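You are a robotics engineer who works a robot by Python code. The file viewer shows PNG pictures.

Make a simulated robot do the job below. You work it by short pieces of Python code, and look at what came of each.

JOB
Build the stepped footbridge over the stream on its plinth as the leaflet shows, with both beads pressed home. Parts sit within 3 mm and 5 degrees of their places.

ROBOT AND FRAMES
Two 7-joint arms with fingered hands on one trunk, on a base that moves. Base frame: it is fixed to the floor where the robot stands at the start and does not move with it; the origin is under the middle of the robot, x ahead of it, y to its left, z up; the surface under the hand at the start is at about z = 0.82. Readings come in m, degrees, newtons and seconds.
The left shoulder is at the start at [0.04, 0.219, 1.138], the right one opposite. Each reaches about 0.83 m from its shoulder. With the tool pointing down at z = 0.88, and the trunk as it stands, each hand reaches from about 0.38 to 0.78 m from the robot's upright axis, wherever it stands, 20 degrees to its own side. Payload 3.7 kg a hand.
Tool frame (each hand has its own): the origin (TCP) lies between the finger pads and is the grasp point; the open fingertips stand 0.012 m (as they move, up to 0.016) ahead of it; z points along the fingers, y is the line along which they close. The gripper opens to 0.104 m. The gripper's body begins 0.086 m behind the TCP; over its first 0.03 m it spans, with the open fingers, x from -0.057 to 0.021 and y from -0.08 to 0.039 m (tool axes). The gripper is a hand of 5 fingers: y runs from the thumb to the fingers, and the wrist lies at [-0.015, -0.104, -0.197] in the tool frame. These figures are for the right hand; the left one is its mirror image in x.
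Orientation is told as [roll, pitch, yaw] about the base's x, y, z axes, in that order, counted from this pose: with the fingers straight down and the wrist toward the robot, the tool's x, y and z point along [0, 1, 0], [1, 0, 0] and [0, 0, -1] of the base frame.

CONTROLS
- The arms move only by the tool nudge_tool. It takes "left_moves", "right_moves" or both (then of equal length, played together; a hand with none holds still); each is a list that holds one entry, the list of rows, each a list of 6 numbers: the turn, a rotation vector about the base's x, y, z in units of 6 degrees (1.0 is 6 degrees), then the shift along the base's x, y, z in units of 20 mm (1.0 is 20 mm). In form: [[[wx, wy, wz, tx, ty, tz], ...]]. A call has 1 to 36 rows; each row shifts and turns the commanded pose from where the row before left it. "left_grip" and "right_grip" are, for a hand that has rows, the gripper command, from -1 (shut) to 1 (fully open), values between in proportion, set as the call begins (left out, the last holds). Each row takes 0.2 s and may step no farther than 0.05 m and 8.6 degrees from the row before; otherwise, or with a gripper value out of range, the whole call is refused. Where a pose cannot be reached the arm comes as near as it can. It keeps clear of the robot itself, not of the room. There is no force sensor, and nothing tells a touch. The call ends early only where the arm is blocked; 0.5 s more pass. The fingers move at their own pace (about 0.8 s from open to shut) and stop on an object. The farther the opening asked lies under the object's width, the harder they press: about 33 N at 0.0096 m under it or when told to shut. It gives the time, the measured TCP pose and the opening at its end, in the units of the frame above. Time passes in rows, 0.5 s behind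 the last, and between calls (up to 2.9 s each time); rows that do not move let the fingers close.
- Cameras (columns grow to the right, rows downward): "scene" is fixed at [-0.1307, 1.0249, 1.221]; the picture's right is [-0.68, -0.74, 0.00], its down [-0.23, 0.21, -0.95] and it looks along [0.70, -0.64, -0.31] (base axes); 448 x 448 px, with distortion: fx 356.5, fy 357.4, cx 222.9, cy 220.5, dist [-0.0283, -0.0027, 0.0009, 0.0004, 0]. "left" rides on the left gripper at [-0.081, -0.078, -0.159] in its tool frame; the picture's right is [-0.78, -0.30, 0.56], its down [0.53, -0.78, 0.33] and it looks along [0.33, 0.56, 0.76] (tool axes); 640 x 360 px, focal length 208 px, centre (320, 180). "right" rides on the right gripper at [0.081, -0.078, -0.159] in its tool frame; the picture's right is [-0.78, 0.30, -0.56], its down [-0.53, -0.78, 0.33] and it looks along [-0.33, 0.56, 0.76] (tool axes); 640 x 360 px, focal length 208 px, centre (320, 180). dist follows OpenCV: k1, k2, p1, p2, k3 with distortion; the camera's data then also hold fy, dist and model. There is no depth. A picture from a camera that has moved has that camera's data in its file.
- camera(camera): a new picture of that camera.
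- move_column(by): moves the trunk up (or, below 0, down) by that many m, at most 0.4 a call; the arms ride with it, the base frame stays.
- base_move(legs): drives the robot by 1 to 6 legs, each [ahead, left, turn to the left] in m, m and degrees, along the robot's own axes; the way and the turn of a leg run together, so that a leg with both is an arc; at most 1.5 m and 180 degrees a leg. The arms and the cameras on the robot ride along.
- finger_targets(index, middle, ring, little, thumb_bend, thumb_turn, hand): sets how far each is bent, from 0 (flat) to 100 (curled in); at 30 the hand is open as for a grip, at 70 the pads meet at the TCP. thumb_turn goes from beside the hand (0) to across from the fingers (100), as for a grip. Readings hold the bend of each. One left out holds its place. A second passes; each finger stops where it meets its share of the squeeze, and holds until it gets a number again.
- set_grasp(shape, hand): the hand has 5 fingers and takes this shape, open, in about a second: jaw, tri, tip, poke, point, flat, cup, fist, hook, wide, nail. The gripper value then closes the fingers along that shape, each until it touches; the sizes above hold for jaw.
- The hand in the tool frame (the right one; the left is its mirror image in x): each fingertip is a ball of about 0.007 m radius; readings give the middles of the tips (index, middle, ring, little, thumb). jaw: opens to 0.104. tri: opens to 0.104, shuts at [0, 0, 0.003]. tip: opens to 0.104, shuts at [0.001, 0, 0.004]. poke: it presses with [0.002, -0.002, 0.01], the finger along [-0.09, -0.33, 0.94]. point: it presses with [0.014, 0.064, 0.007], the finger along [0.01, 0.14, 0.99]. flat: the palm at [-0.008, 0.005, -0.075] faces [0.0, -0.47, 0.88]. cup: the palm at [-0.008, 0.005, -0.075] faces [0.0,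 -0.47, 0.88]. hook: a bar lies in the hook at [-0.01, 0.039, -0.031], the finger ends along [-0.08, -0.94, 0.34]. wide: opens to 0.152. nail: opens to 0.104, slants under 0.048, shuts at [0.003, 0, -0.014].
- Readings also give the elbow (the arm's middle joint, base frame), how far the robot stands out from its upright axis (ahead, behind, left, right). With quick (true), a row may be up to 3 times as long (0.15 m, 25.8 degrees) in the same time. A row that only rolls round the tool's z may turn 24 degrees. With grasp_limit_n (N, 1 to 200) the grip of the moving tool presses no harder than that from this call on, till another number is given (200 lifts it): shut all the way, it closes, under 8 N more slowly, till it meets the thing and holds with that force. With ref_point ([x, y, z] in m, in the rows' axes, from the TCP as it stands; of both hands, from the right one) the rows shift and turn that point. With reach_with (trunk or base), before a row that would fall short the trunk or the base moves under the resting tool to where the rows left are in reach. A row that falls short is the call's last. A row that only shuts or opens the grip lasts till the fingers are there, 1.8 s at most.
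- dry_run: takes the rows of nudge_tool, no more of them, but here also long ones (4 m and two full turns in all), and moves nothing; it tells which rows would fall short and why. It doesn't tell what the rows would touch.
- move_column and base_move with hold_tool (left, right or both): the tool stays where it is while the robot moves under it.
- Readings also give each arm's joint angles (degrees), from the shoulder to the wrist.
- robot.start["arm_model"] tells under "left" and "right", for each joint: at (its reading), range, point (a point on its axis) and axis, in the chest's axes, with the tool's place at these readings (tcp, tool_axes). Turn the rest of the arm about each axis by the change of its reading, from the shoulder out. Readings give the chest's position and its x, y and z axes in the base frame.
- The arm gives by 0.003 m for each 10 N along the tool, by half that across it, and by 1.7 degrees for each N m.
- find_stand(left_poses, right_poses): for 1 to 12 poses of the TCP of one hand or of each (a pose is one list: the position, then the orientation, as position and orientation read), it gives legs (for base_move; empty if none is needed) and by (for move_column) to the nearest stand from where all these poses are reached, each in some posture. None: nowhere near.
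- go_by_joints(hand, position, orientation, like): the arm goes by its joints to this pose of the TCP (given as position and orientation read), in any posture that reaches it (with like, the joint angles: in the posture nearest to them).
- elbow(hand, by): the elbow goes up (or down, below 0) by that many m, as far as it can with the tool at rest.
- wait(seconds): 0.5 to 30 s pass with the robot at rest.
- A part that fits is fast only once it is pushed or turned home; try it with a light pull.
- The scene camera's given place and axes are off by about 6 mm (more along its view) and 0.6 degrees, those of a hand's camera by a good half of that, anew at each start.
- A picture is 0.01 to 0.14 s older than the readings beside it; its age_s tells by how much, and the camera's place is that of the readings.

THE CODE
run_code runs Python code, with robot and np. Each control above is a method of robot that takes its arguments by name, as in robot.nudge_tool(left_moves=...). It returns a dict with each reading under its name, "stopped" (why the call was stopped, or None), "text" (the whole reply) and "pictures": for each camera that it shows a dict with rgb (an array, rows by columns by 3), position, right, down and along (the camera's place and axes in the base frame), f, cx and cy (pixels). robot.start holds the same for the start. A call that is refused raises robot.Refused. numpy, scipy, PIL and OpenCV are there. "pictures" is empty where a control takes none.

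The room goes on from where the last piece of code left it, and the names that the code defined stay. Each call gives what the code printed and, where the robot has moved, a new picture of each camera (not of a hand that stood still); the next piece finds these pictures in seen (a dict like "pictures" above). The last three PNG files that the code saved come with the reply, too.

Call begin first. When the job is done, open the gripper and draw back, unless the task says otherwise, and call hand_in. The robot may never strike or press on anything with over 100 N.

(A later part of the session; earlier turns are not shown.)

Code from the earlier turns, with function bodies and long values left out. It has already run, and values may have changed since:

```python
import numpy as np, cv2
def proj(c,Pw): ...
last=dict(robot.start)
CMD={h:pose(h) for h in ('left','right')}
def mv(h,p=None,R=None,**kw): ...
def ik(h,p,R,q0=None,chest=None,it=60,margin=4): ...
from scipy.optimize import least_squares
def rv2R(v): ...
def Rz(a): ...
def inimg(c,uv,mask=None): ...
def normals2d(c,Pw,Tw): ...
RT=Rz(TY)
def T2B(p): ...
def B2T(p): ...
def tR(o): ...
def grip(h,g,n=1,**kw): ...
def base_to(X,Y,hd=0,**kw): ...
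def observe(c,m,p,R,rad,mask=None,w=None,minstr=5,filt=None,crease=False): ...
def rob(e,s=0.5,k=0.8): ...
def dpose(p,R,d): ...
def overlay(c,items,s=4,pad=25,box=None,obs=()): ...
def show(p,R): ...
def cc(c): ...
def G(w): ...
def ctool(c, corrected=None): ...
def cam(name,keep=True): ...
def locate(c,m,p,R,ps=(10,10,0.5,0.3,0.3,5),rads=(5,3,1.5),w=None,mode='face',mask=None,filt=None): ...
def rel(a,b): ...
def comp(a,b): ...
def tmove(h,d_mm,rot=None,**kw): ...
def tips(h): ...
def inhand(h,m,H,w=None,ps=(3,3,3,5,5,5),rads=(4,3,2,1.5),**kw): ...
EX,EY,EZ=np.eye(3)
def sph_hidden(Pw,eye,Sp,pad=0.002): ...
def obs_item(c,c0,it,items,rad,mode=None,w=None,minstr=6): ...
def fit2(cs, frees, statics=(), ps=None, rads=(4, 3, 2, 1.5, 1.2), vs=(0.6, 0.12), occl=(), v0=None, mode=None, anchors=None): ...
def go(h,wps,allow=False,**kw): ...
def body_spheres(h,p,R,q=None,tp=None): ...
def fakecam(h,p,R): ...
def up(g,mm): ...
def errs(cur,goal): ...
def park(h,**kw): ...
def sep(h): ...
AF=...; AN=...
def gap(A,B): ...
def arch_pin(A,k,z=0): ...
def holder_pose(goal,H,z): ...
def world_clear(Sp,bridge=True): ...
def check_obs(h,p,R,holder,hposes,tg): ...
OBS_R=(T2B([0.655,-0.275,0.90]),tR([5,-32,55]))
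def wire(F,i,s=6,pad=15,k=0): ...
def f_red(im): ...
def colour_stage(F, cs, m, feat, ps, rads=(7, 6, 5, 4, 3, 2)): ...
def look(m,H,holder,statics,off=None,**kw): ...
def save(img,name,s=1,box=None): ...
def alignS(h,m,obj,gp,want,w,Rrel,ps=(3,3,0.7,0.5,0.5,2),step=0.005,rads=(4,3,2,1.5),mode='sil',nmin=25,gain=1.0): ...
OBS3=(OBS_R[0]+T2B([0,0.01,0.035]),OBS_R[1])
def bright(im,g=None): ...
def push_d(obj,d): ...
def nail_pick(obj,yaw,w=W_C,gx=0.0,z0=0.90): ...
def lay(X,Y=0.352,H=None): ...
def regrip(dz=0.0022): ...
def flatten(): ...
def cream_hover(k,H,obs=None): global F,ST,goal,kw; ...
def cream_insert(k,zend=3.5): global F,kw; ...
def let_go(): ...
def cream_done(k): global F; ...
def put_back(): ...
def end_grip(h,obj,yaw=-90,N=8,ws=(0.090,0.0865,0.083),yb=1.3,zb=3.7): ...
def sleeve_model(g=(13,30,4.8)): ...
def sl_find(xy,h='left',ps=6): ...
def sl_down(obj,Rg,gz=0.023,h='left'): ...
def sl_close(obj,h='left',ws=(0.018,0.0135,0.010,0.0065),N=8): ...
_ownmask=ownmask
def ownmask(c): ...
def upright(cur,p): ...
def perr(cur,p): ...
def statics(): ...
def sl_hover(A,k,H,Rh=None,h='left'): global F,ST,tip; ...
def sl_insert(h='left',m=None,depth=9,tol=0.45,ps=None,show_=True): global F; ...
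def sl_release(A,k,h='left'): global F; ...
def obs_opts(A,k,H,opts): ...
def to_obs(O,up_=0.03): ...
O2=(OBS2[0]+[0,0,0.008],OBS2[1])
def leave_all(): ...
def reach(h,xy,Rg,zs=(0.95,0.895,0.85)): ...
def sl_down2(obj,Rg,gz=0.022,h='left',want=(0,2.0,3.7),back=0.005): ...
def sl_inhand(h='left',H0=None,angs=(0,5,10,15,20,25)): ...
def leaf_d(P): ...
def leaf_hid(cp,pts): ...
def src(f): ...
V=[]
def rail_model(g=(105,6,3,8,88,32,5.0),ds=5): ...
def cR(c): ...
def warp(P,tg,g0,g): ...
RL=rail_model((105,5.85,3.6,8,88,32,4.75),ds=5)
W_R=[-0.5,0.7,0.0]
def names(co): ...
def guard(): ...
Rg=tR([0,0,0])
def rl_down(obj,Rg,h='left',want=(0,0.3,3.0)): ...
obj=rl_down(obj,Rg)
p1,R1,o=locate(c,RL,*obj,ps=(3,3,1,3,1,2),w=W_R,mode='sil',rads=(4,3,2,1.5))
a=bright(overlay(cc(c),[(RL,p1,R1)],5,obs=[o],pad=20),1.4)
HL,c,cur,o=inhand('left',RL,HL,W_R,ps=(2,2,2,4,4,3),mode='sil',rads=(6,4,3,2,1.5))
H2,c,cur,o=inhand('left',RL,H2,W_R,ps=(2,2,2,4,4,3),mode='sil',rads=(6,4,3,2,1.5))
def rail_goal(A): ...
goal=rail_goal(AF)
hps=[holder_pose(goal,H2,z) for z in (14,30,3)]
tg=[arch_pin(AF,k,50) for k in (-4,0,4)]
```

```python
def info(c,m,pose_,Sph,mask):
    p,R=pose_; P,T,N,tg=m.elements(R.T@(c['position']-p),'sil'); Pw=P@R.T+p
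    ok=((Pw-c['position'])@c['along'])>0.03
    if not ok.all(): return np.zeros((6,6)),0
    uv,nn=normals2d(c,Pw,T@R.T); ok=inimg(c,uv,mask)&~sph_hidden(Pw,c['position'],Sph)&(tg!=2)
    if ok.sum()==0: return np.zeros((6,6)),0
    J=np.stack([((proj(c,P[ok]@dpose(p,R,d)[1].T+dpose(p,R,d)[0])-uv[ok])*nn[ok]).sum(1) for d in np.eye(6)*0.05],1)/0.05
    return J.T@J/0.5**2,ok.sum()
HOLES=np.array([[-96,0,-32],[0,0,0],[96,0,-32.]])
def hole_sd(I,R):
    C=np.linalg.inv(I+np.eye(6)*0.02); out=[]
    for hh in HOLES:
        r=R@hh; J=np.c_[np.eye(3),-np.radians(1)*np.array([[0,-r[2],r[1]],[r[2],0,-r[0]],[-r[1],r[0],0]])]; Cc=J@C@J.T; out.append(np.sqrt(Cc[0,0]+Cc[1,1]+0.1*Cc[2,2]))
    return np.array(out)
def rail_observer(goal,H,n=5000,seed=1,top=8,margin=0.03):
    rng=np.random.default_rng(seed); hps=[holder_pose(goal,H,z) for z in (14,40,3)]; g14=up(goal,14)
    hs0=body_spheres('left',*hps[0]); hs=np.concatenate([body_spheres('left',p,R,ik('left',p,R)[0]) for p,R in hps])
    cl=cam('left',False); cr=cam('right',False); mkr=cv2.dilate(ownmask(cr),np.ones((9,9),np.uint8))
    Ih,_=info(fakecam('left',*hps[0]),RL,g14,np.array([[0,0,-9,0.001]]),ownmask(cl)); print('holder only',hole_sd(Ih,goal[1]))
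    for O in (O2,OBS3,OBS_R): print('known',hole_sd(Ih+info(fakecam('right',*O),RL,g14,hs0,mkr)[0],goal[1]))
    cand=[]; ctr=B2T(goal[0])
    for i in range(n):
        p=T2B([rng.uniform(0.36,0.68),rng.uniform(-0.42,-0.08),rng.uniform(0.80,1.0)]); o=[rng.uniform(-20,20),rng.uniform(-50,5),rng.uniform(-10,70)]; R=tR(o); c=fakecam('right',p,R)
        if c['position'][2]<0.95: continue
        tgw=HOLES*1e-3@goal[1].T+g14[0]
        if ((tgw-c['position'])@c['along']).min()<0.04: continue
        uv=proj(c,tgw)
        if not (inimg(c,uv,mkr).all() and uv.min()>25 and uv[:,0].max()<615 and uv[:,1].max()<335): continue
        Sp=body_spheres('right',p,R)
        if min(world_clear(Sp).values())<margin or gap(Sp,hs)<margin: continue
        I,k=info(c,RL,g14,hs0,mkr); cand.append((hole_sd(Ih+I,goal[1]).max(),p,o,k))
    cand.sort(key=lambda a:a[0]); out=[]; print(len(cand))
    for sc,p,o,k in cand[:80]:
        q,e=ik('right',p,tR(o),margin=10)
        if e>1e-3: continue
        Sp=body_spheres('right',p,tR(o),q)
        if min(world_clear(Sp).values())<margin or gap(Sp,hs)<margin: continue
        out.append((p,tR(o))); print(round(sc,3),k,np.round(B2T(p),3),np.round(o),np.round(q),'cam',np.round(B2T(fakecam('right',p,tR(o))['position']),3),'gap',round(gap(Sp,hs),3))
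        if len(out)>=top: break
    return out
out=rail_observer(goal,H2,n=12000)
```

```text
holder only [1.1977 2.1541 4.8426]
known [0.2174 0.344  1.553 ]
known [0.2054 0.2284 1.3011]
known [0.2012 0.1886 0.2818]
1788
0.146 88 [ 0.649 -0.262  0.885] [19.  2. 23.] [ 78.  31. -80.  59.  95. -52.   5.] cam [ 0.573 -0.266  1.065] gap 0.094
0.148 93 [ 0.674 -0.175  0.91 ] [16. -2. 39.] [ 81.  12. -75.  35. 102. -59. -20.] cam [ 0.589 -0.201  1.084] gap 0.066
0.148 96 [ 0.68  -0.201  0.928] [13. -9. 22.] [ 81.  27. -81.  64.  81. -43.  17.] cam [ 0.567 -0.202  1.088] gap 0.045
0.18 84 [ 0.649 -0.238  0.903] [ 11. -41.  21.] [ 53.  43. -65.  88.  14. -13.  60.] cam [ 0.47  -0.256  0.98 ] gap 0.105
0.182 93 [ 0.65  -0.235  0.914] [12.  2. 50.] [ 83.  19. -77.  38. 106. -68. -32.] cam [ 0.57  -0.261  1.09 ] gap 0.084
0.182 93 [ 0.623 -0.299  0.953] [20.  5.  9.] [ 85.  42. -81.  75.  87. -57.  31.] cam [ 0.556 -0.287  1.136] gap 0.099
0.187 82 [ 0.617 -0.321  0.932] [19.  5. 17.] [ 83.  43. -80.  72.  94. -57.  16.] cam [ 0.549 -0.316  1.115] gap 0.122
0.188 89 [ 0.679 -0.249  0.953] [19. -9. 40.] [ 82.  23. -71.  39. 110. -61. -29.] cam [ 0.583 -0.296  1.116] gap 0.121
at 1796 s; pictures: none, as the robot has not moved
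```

```python
def eval_obs(O,goal,H):
    hps=[holder_pose(goal,H,z) for z in (14,40,3)]; g14=up(goal,14); hs0=body_spheres('left',*hps[0]); cl=cam('left',False); cr=cam('right',False)
    Ih,_=info(fakecam('left',*hps[0]),RL,g14,np.array([[0,0,-9,0.001]]),ownmask(cl)); I,k=info(fakecam('right',*O),RL,g14,hs0,ownmask(cr))
    check_obs('right',*O,'left',hps,list(HOLES*1e-3@goal[1].T+g14[0])); print('   sd',np.round(hole_sd(Ih+I,goal[1]),2),k)
for p_,o_ in (([0.649,-0.238,0.903],[11,-41,21]),([0.645,-0.255,0.91],[8,-38,25]),([0.64,-0.26,0.915],[5,-35,30]),([0.63,-0.27,0.91],[5,-35,25]),([0.63,-0.27,0.92],[5,-32,35])):
    O=(T2B(p_),tR(o_)); eval_obs(O,goal,H2); eval_obs(O,rail_goal(AN),H2); print()
```

```text
[ 53.  42. -65.  89.  13. -15.  61.] 0.0 cam [ 0.471 -0.253  0.982] bridge 0.033 gap 0.102 uv [[208.0, 204.0], [116.0, 80.0], [22.0, 62.0]] hid [False False False]
   sd [0.18 0.15 0.21] 84
[ 53.  42. -65.  89.  13. -15.  61.] 0.0 cam [ 0.471 -0.253  0.982] bridge 0.033 gap 0.107 uv [[47.0, 250.0], [-103.0, 19.0], [-202.0, 5.0]] hid [False False  True]
   sd [0.17 0.86 1.78] 24

[ 60.  46. -72.  90.  27. -14.  50.] 0.0001 cam [ 0.47  -0.272  0.995] bridge 0.048 gap 0.104 uv [[191.0, 191.0], [115.0, 72.0], [36.0, 52.0]] hid [False False False]
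   sd [0.19 0.16 0.19] 81
[ 60.  46. -72.  90.  27. -14.  50.] 0.0001 cam [ 0.47  -0.272  0.995] bridge 0.048 gap 0.11 uv [[35.0, 220.0], [-77.0, 17.0], [-152.0, -2.0]] hid [False False  True]
   sd [0.17 0.64 1.5 ] 24

[ 67.  48. -79.  90.  44. -13.  36.] 0.0 cam [ 0.469 -0.281  1.006] bridge 0.046 gap 0.105 uv [[193.0, 183.0], [134.0, 70.0], [68.0, 47.0]] hid [False False False]
   sd [0.2  0.17 0.21] 79
[ 67.  48. -79.  90.  44. -13.  36.] 0.0 cam [ 0.469 -0.281  1.006] bridge 0.046 gap 0.11 uv [[55.0, 201.0], [-25.0, 20.0], [-82.0, -2.0]] hid [False False  True]
   sd [0.17 0.43 1.25] 37

[ 62.  50. -74.  95.  26. -19.  53.] 0.0 cam [ 0.457 -0.276  1.001] bridge 0.049 gap 0.106 uv [[196.0, 173.0], [123.0, 57.0], [42.0, 31.0]] hid [False False False]
   sd [0.19 0.16 0.2 ] 83
[ 62.  50. -74.  95.  26. -19.  53.] 0.0 cam [ 0.457 -0.276  1.001] bridge 0.049 gap 0.106 uv [[68.0, 193.0], [-46.0, 3.0], [-134.0, -26.0]] hid [False False  True]
   sd [0.18 0.75 1.78] 36

[ 75.  50. -89.  88.  82. -11.   3.] 0.0002 cam [ 0.465 -0.303  1.019] bridge 0.046 gap 0.117 uv [[201.0, 173.0], [159.0, 74.0], [110.0, 55.0]] hid [False False False]
   sd [0.21 0.18 0.25] 77
[ 75.  50. -89.  88.  82. -11.   3.] 0.0002 cam [ 0.465 -0.303  1.019] bridge 0.046 gap 0.12 uv [[89.0, 179.0], [41.0, 37.0], [4.0, 20.0]] hid [False False  True]
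   sd [0.17 0.16 1.03] 56
at 1796 s; pictures: none, as the robot has not moved
```

```python
OR1=(T2B([0.64,-0.26,0.915]),tR([5,-35,30]))
wp=[(T2B([0.60,-0.33,1.02]),tR([5,-20,30])),(T2B([0.63,-0.29,0.95]),OR1[1]),OR1]
r=go('right',wp,step=0.025,dry=True)
assert 'every row' in r['text']
go('right',wp,step=0.025)
ST=statics(); hp=holder_pose(goal,H2,32)
go('left',[(np.r_[hp[0][:2],1.04],hp[1]),hp],step=0.02,ang=5)
F=look(RL,H2,'left',ST,ps=(2,2,2,3,3,3),feat=f_red); F=look(RL,F['H'],'left',ST,ps=(2,2,2,3,3,3))
print(errs(F['cur'],goal),np.round(F['H'][0]*1000,1),np.round(F['sd'][:6],2))
save(bright(wire(F,0,pad=15,s=5),1.3),'a.png'); save(bright(wire(F,1,pad=25,s=6),1.3),'b.png')
```

```text
11 every row is in reach
right fingertips at the last pose, as now bent (base frame): [[0.685, -0.106, 0.923], [0.698, -0.119, 0.922], [0.671, -0.171, 0.954], [0.675, -0.183, 0.958], [0.666, -0.136, 0.9]]
right t=1798.4 [ 0.6785 -0.1246  0.9143] [  5.  -35.   41.4] err mm [-0.7  1.4 -0.7] deg [-0.  -0.  -0.2] w 0.026
left t=1801.6 [0.5719 0.0278 0.9601] [-0.6 -0.6 10.7] err mm [-2.1 -1.8 -1.8] deg [-0.1  0.1  0.1] w 0.0124
 hand shift [ 0.2 -1.3 -2.3] [ 3.2  0.3 -1.1] e 0.22 [57, 59]
 hand shift [-0.1 -0.1 -0. ] [-0.4  0.   0.1] e 0.22 [61, 59]
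(array([-0.36,  2.58, 32.42]), array([ 2.98, -0.42,  1.23])) [-1.6  0.4  4.4] [0.15 0.17 0.19 0.26 0.7  0.21]
at 1802 s; pictures: scene, right, left, a.png, b.png
```

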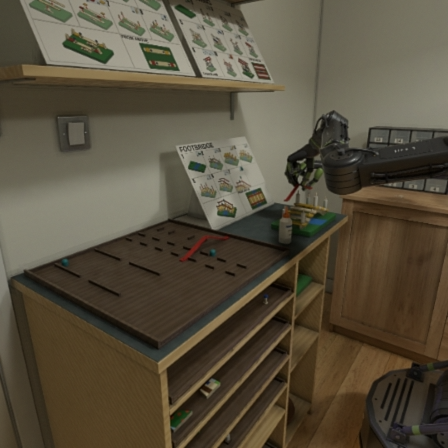

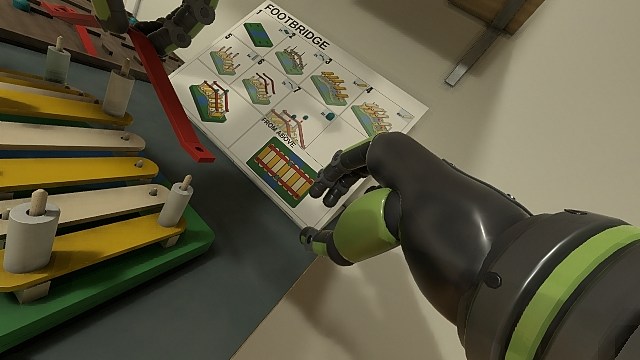

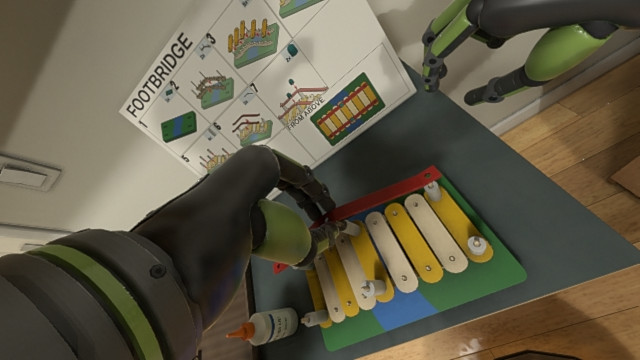

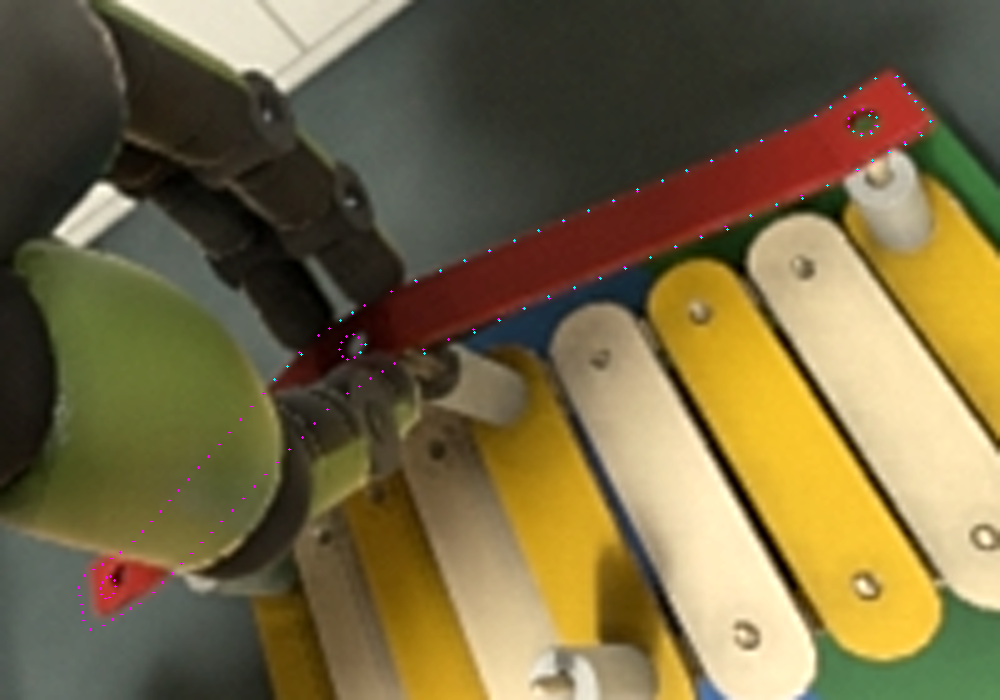

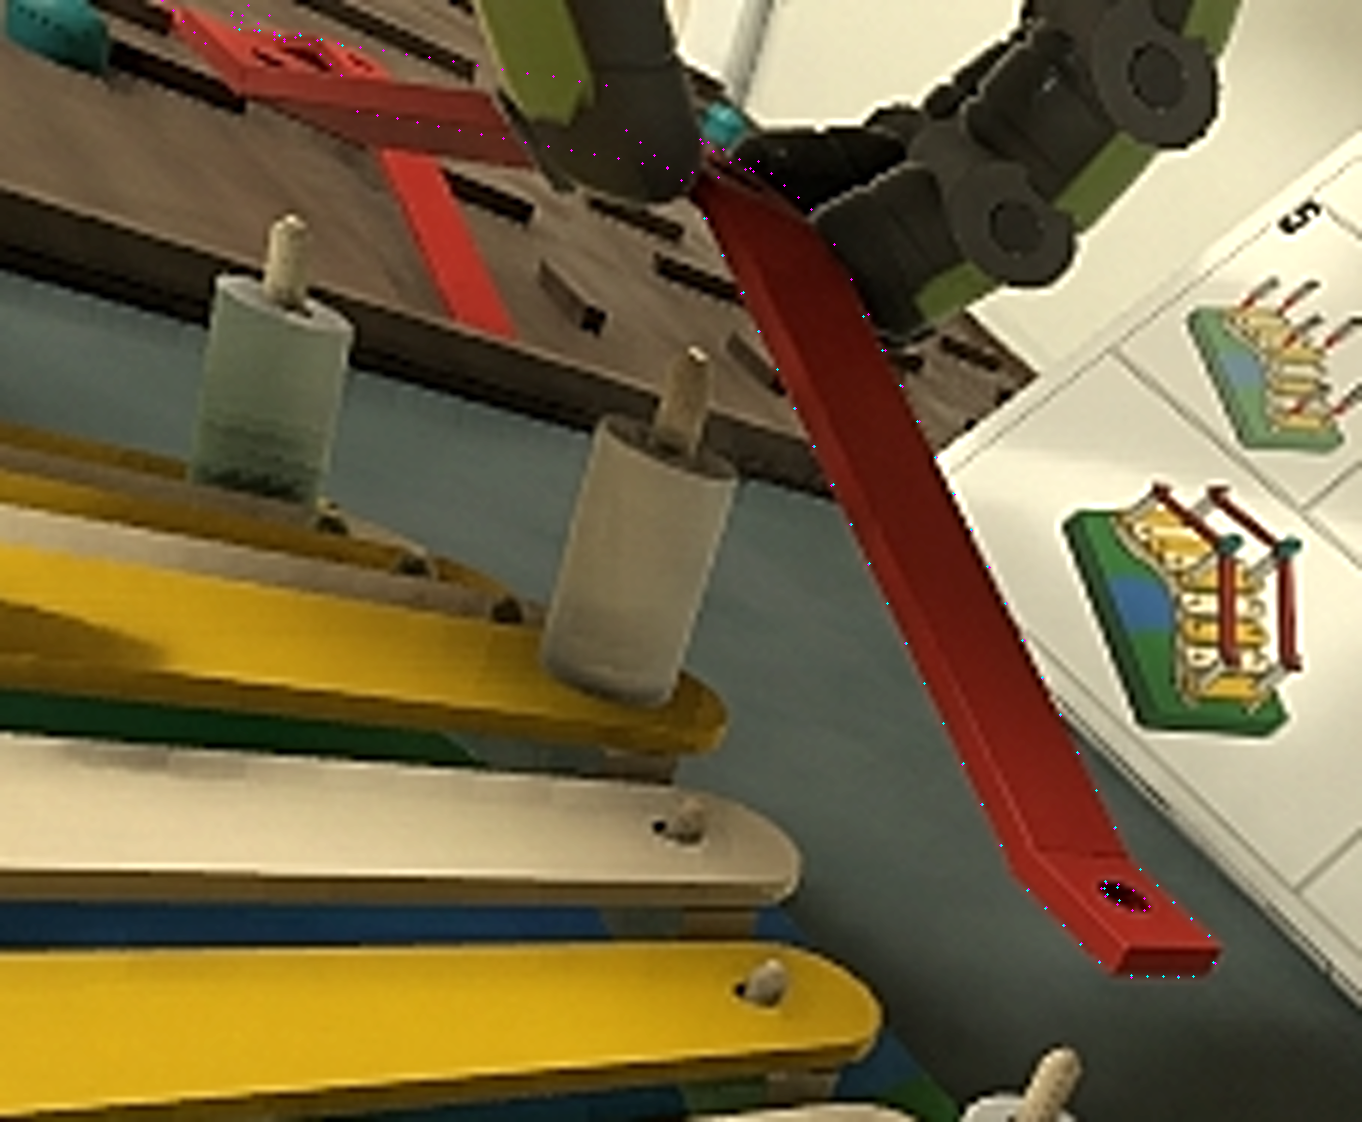

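```python
Fh=F
def fit_shape(views,g,iters=4,rads=(2.5,2,1.5,1.2),fix={}):
    # views: list of dict(cams,cs,pose,ST)
    g=np.array(g,float)
    for rad in rads:
        m=rail_model(tuple(g),ds=3); m.w=W_R; g0=g.copy()
        OO=[[obs_item(cm,c0,(m,*v['pose']),[(m,*v['pose'])]+v['ST'],rad) for cm,c0 in zip(v['cams'],v['cs'])] for v in views]
        def res(x):
            out=[]
            for i,v in enumerate(views):
                pp,RR=dpose(*v['pose'],x[7+6*i:13+6*i])
                for cm,o in zip(v['cams'],OO[i]): out.append(rob(((proj(cm,warp(o['P'],o['tg'],g0,x[:7])@RR.T+pp)-o['uv'])*o['nn']).sum(1)))
            return np.concatenate(out+[(x[:7]-g0)/2,x[7:]/3]+[[(x[k]-val)*100] for k,val in fix.items()])
        s=least_squares(res,np.r_[g0,np.zeros(6*len(views))]); g=s.x[:7]
        for i,v in enumerate(views): v['pose']=dpose(*v['pose'],s.x[7+6*i:13+6*i])
        print(np.round(g,2),round(np.median(np.abs(s.fun))*0.5,3),round(s.cost,1),np.round(np.sqrt(np.diag(np.linalg.inv(s.jac.T@s.jac)))[:7],2),[[len(o['P']) for o in oo] for oo in OO])
    m=rail_model(tuple(g),ds=3); m.w=W_R
    return m,OO
for hh,dp in ((32,2.5),(34.5,1.5),(36,2.3)):
    m_=rail_model((105,5.85,3.6,8,88,hh,4.75),ds=3); m_.w=W_R
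    pose_=(Fh['cur'][0],Fh['cur'][1]@rv2R(np.radians([0,dp,0])))
    pose_=colour_stage(dict(items=[(m_,*pose_)]+ST,cams=Fh['cams']),Fh['cs'],m_,f_red,np.ones(6)*3,rads=(5,4,3,2))
    v_=dict(cams=Fh['cams'],cs=Fh['cs'],pose=pose_,ST=ST); m2,OO=fit_shape([v_],m_.g); print(errs(v_['pose'],goal))
Fx=dict(cams=Fh['cams'],items=[(m2,*v_['pose'])],O=[[o] for o in OO[0]])
save(bright(wire(Fx,0,pad=15,s=5),1.3),'a.png'); save(bright(wire(Fx,1,pad=25,s=6),1.3),'b.png')
```

```text
[104.82   5.97   3.8    8.65  89.12  31.09   4.35] 0.138 32.3 [0.29 0.11 0.25 1.12 0.49 0.58 0.38] [[93, 91]]
[104.8    5.99   3.75   9.37  88.94  30.86   4.16] 0.127 25.3 [0.28 0.11 0.22 0.81 0.47 0.37 0.35] [[93, 89]]
[104.82   6.01   3.67   9.56  89.01  30.54   4.04] 0.116 22.1 [0.29 0.11 0.24 0.84 0.47 0.41 0.34] [[92, 88]]
[104.8    5.97   3.78   9.71  88.92  30.62   4.18] 0.12 20.9 [0.27 0.11 0.22 0.86 0.47 0.4  0.35] [[91, 89]]
(array([-0.33,  2.  , 30.45]), array([ 6.14, -0.09,  1.63]))
[104.9    5.83   3.72   8.15  88.7   32.14   4.13] 0.124 25.0 [0.28 0.1  0.23 1.26 0.5  0.67 0.38] [[85, 87]]
[104.66   5.88   3.68   9.65  88.4   31.15   3.63] 0.142 24.4 [0.27 0.1  0.21 1.03 0.51 0.53 0.32] [[94, 90]]
[104.61   5.89   3.71  10.03  88.52  30.78   3.7 ] 0.144 22.3 [0.27 0.1  0.21 1.01 0.51 0.49 0.3 ] [[93, 92]]
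[104.59   5.87   3.72  10.99  88.38  30.58   3.82] 0.137 17.6 [0.27 0.1  0.22 1.04 0.51 0.5  0.3 ] [[90, 83]]
(array([-0.3 ,  1.33, 29.14]), array([4.03, 0.71, 0.51]))
[105.1    5.89   3.5    6.53  88.81  34.93   4.37] 0.134 26.3 [0.29 0.1  0.24 1.09 0.53 0.76 0.42] [[87, 86]]
[105.18   5.85   3.59   4.65  88.92  35.15   3.74] 0.132 22.5 [0.29 0.1  0.22 1.02 0.52 0.62 0.36] [[88, 85]]
[105.06   5.87   3.61   3.66  88.91  35.34   3.88] 0.139 19.8 [0.29 0.1  0.22 0.9  0.53 0.48 0.38] [[85, 86]]
[105.07   5.87   3.66   3.19  88.92  35.3    3.97] 0.12 16.3 [0.29 0.1  0.23 0.91 0.54 0.48 0.39] [[81, 85]]
(array([ 0.49,  1.51, 33.06]), array([3.56, 1.16, 0.72]))
at 1802 s; pictures: a.png, b.png
```

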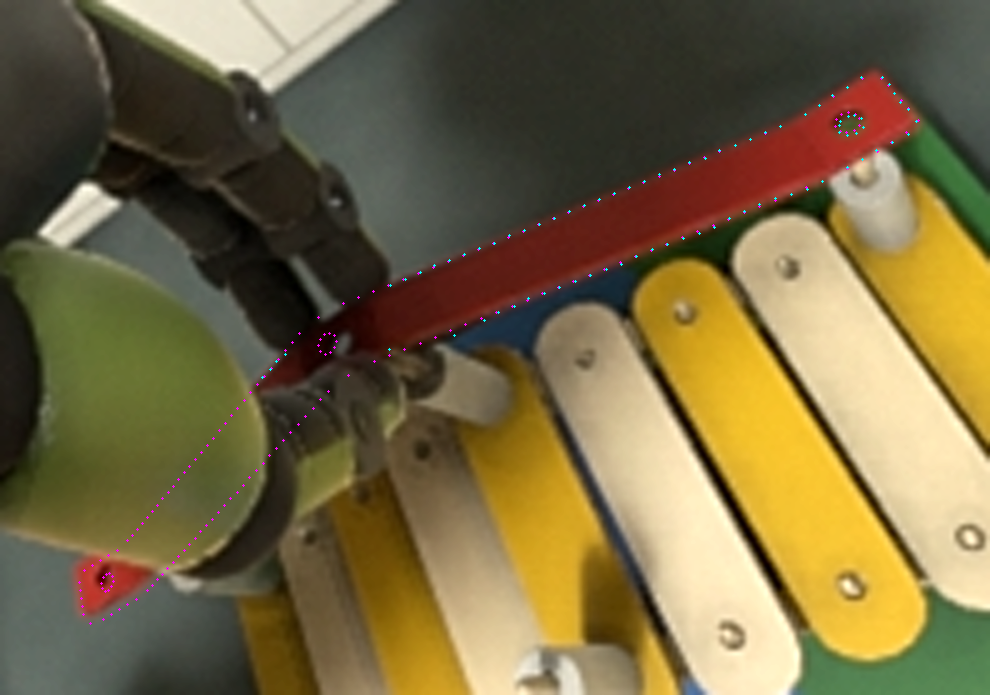

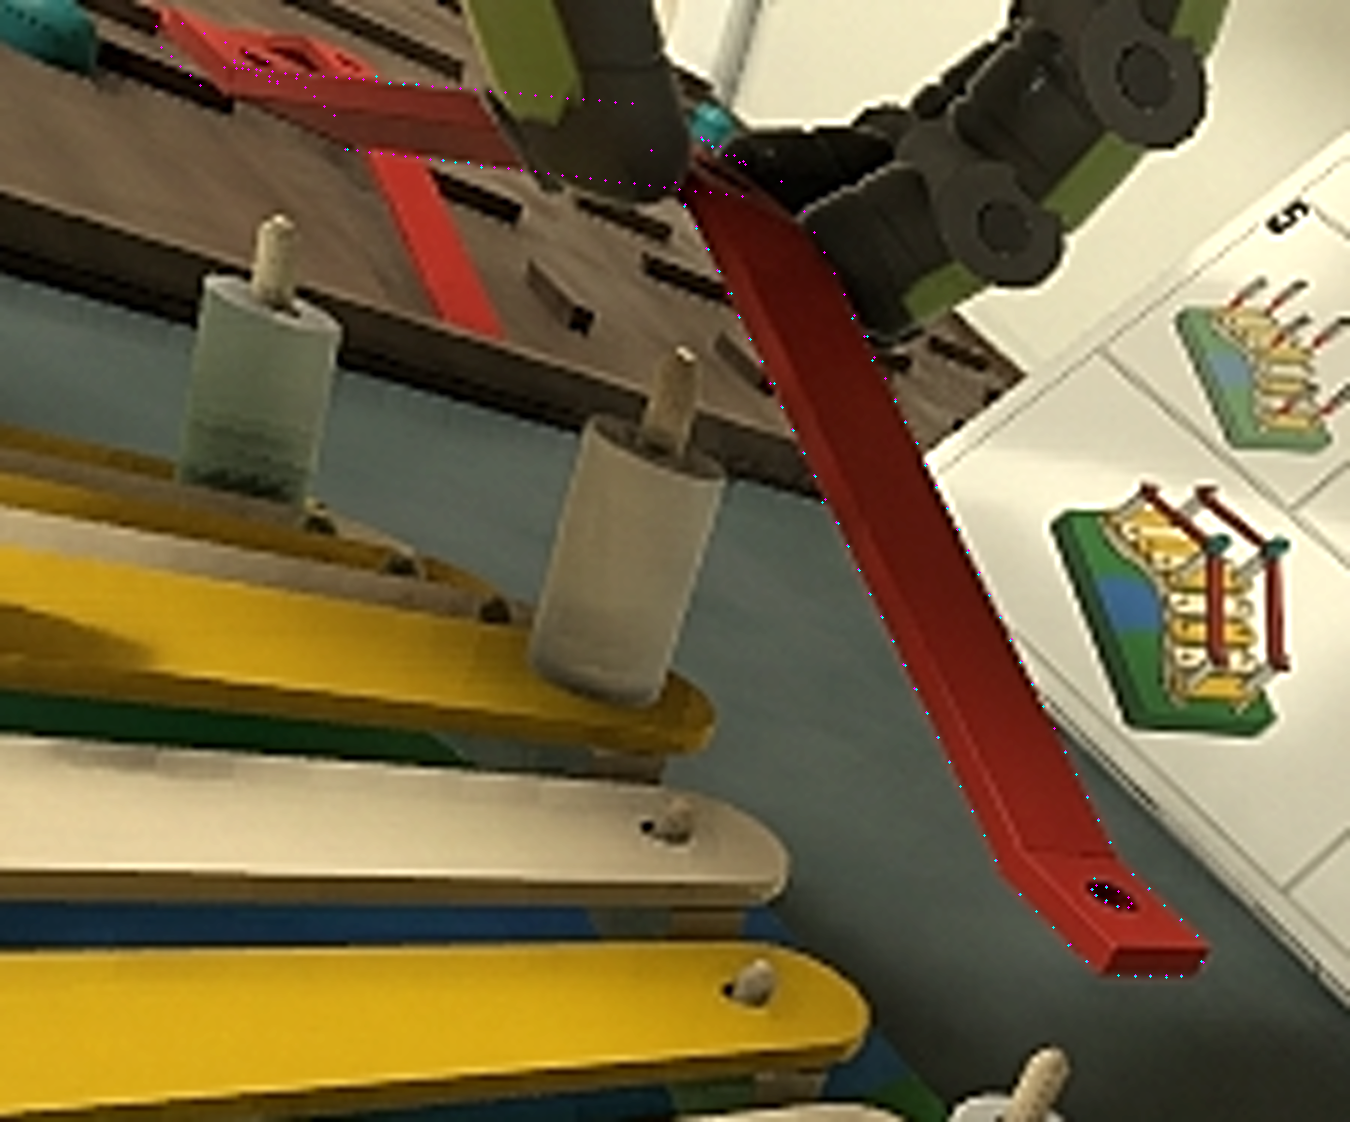

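```python
def fit_tray(g,fix={}):
    g=np.array(g,float); base_=(T2B([0.4893,0.3597,0.826]),RT@Rz(90.1)); xs=np.zeros((3,6)); CS_=[cc(c) for c in V]
    for rad in (3,2,1.5,1.2):
        m=rail_model(tuple(g),ds=3); g0_=g.copy()
        def ps_(x,h): 
            p,R=dpose(*base_,x); return p+R@[0,0,h*1e-3],R
        OO_=[]
        for i,(c0,c) in enumerate(zip(CS_,V)):
            q=dict(c0); q['f32']=f_red(c0['rgb'].astype(np.float32))[...,None]*0.6+0*c0['rgb'][...,:1]
            OO_.append(observe(c0,m,*ps_(xs[i],g[5]),rad,ownmask(c),[-0.6,0.6,0.0],crease='sil'))
        def res(x):
            out=[]; X=x[7:].reshape(3,6)
            for i,(c0,o) in enumerate(zip(CS_,OO_)):
                pp,RR=ps_(X[i],x[5]); out.append(rob(((proj(c0,warp(o['P'],o['tg'],g0_,x[:7])@RR.T+pp)-o['uv'])*o['nn']).sum(1)))
            return np.concatenate(out+[(x[:7]-g0_)/2,(X/[1.5,1.5,1.2,0.2,0.2,0.3]).ravel()]+[[(x[k]-val)*100] for k,val in fix.items()])
        s=least_squares(res,np.r_[g0_,xs.ravel()]); g=s.x[:7]; xs=s.x[7:].reshape(3,6)
    print(np.round(g,2),round(np.median(np.abs(s.fun))*0.5,3),round(s.cost,1),np.round(np.sqrt(np.diag(np.linalg.inv(s.jac.T@s.jac)))[:7],2),[len(o['P']) for o in OO_]); print(np.round(xs,2))
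    return g,[ps_(x,g[5]) for x in xs],OO_
for hh in (30.5,32,34.5): g_,PS_,OO_=fit_tray((105,5.85,3.6,8,88,hh,4.75))
g_,PS_,OO_=fit_tray((105,5.85,3.6,8,88,32,4.75),fix={5:32})
m_=rail_model(tuple(g_),ds=3)
for i,n_ in ((1,'a.png'),(2,'b.png')):
    save(wire(dict(cams=[cc(V[i])],items=[(m_,*PS_[i])],O=[[OO_[i]]]),0,s=6,pad=8),n_)
```

```text
[104.95   5.86   3.96   8.39  88.67  31.79   4.6 ] 0.147 44.4 [0.18 0.04 0.17 0.46 0.54 0.25 0.13] [157, 151, 184]
[[-0.29 -0.22 -0.69 -0.13  0.03  0.13]
 [ 1.78  1.75  0.06 -0.13 -0.12 -0.1 ]
 [ 0.49 -0.86 -0.97 -0.02 -0.02  0.02]]
[104.95   5.86   3.96   8.39  88.65  31.79   4.6 ] 0.143 45.0 [0.18 0.04 0.17 0.46 0.54 0.25 0.13] [157, 151, 184]
[[-0.29 -0.23 -0.67 -0.13  0.03  0.13]
 [ 1.79  1.75  0.05 -0.13 -0.11 -0.1 ]
 [ 0.49 -0.87 -0.97 -0.02 -0.03  0.02]]
[104.95   5.86   3.96   8.39  88.65  31.79   4.6 ] 0.143 45.1 [0.18 0.04 0.17 0.46 0.54 0.25 0.13] [157, 151, 184]
[[-0.29 -0.23 -0.67 -0.13  0.03  0.13]
 [ 1.79  1.75  0.05 -0.13 -0.11 -0.1 ]
 [ 0.49 -0.87 -0.97 -0.02 -0.03  0.02]]
[104.97   5.86   3.97   8.24  88.91  32.     4.58] 0.145 45.4 [0.18 0.04 0.17 0.41 0.46 0.01 0.13] [157, 151, 184]
[[-0.29 -0.22 -0.77 -0.14  0.02  0.12]
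 [ 1.83  1.77 -0.12 -0.11 -0.16 -0.1 ]
 [ 0.48 -0.88 -1.03  0.01 -0.05  0.02]]
at 1802 s; pictures: a.png, b.png
```

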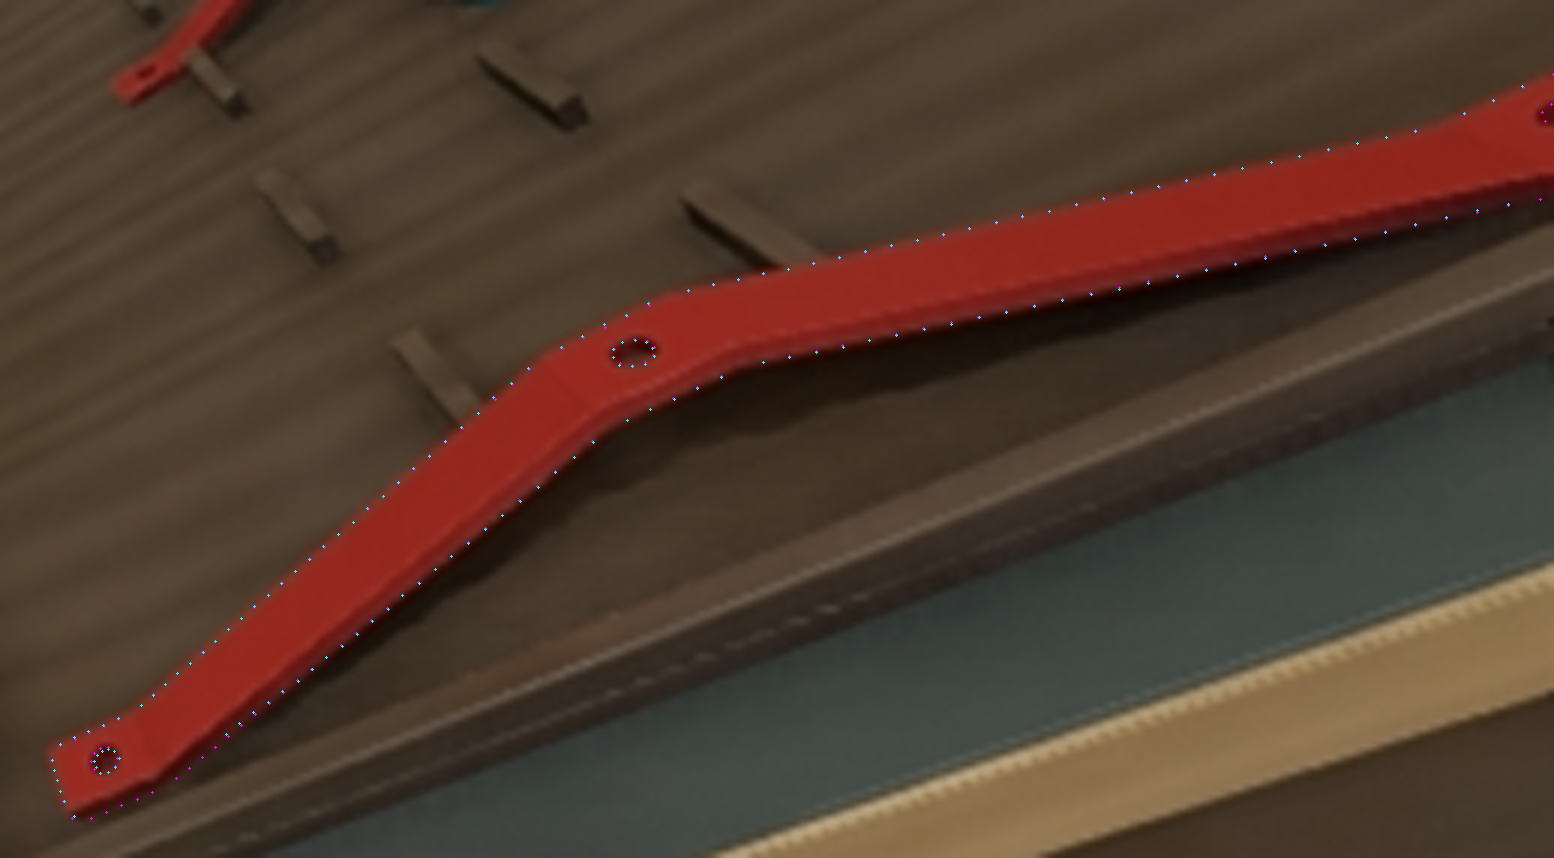

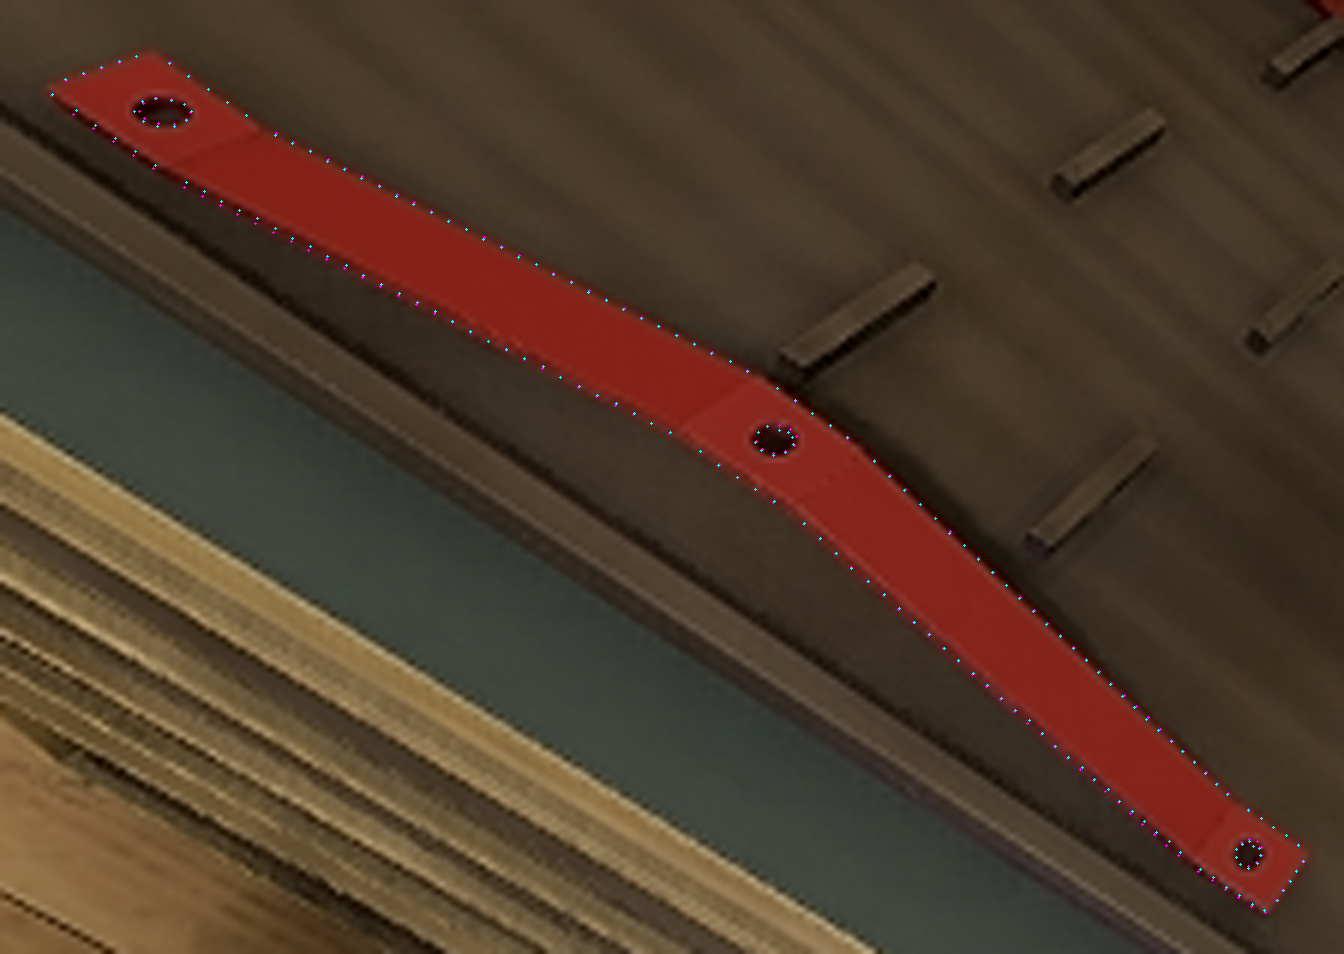

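```python
RL=rail_model((105,5.9,3.8,8.3,88.8,32,4.65),ds=4); RL.w=W_R
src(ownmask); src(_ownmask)
mv('left',CMD['left'][0]-[0,0,0.009],step=0.004,quiet=True)
def rail_look(H,starts=(0,),ps=(2,2,2,3,3,3),verbose=True):
    cs=[cam('left'),cam('right')]
    F0=fit2(cs,[],ST,ps=np.zeros((0,6)),vs=(1.5,0.25),rads=(4,3,2),occl=[(RL,*comp(ctool(cs[0]),H))]); cur0=comp(ctool(cs[0],F0['cams'][0]),H); best=None
    for dp in starts:
        cur=(cur0[0],cur0[1]@rv2R(np.radians([0,dp,0])))
        cur=colour_stage(dict(items=[(RL,*cur)]+ST,cams=F0['cams']),cs,RL,f_red,np.array(ps)*2,rads=(4,3,2.5,2))
        Fq=fit2(cs,[(RL,*cur)],ST,ps=[ps],vs=(1.5,0.25),v0=F0['v'],rads=(1.8,1.5,1.2,1.2)); cur=Fq['items'][0][1:]
        inl=sum(int((np.abs(((proj(cm,oo[0]['P']@cur[1].T+cur[0])-oo[0]['uv'])*oo[0]['nn']).sum(1))<0.5).sum()) for cm,oo in zip(Fq['cams'],Fq['O']))
        if verbose: print(dp,errs(cur,goal),[n[0] for n in Fq['n']],inl,np.round(Fq['sd'][:6],2))
        if best is None or inl>best[0]: best=(inl,Fq)
    Fq=best[1]; Fq['cur']=Fq['items'][0][1:]; Fq['H']=rel(ctool(cs[0],Fq['cams'][0]),Fq['cur']); Fq['inl']=best[0]; return Fq
F=rail_look(F['H'],starts=(-1.5,0,1.5,3,4.5))
a=bright(wire(F,0,pad=15,s=5),1.3); save(a,'a.png'); save(bright(wire(F,1,pad=25,s=6),1.3),'b.png')
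mk=ownmask(F['cs'][0]); im=F['cs'][0]['rgb'].copy(); im[mk>0]=(im[mk>0]*0.5+[0,0,100]).astype(np.uint8); save(cv2.resize(im[150:300,240:460],None,fx=4,fy=4),'c.png')
```

```text
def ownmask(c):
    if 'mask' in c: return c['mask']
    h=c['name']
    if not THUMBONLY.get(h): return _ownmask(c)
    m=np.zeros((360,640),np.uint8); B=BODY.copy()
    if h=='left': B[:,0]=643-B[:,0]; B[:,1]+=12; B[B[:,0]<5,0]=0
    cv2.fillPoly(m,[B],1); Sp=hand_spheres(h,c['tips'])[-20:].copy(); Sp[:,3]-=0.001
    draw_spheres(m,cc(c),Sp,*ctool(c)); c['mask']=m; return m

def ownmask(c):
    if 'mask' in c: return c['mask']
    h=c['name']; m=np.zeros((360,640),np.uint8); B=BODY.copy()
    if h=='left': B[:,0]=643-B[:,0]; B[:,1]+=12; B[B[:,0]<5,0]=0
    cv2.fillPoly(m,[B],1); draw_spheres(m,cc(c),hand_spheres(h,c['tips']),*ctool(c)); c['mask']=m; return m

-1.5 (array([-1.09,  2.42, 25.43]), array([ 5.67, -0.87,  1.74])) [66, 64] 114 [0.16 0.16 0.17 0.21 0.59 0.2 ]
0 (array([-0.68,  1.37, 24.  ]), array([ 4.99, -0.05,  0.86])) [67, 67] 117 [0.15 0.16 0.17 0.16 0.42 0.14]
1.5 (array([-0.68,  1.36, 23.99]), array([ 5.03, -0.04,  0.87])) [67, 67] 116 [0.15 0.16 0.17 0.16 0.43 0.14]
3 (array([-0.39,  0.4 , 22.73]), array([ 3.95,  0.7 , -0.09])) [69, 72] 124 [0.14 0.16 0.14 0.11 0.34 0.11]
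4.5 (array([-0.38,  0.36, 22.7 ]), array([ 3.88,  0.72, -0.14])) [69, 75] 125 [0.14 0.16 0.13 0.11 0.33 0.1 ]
at 1803 s; pictures: scene, left, a.png, b.png, c.png
```

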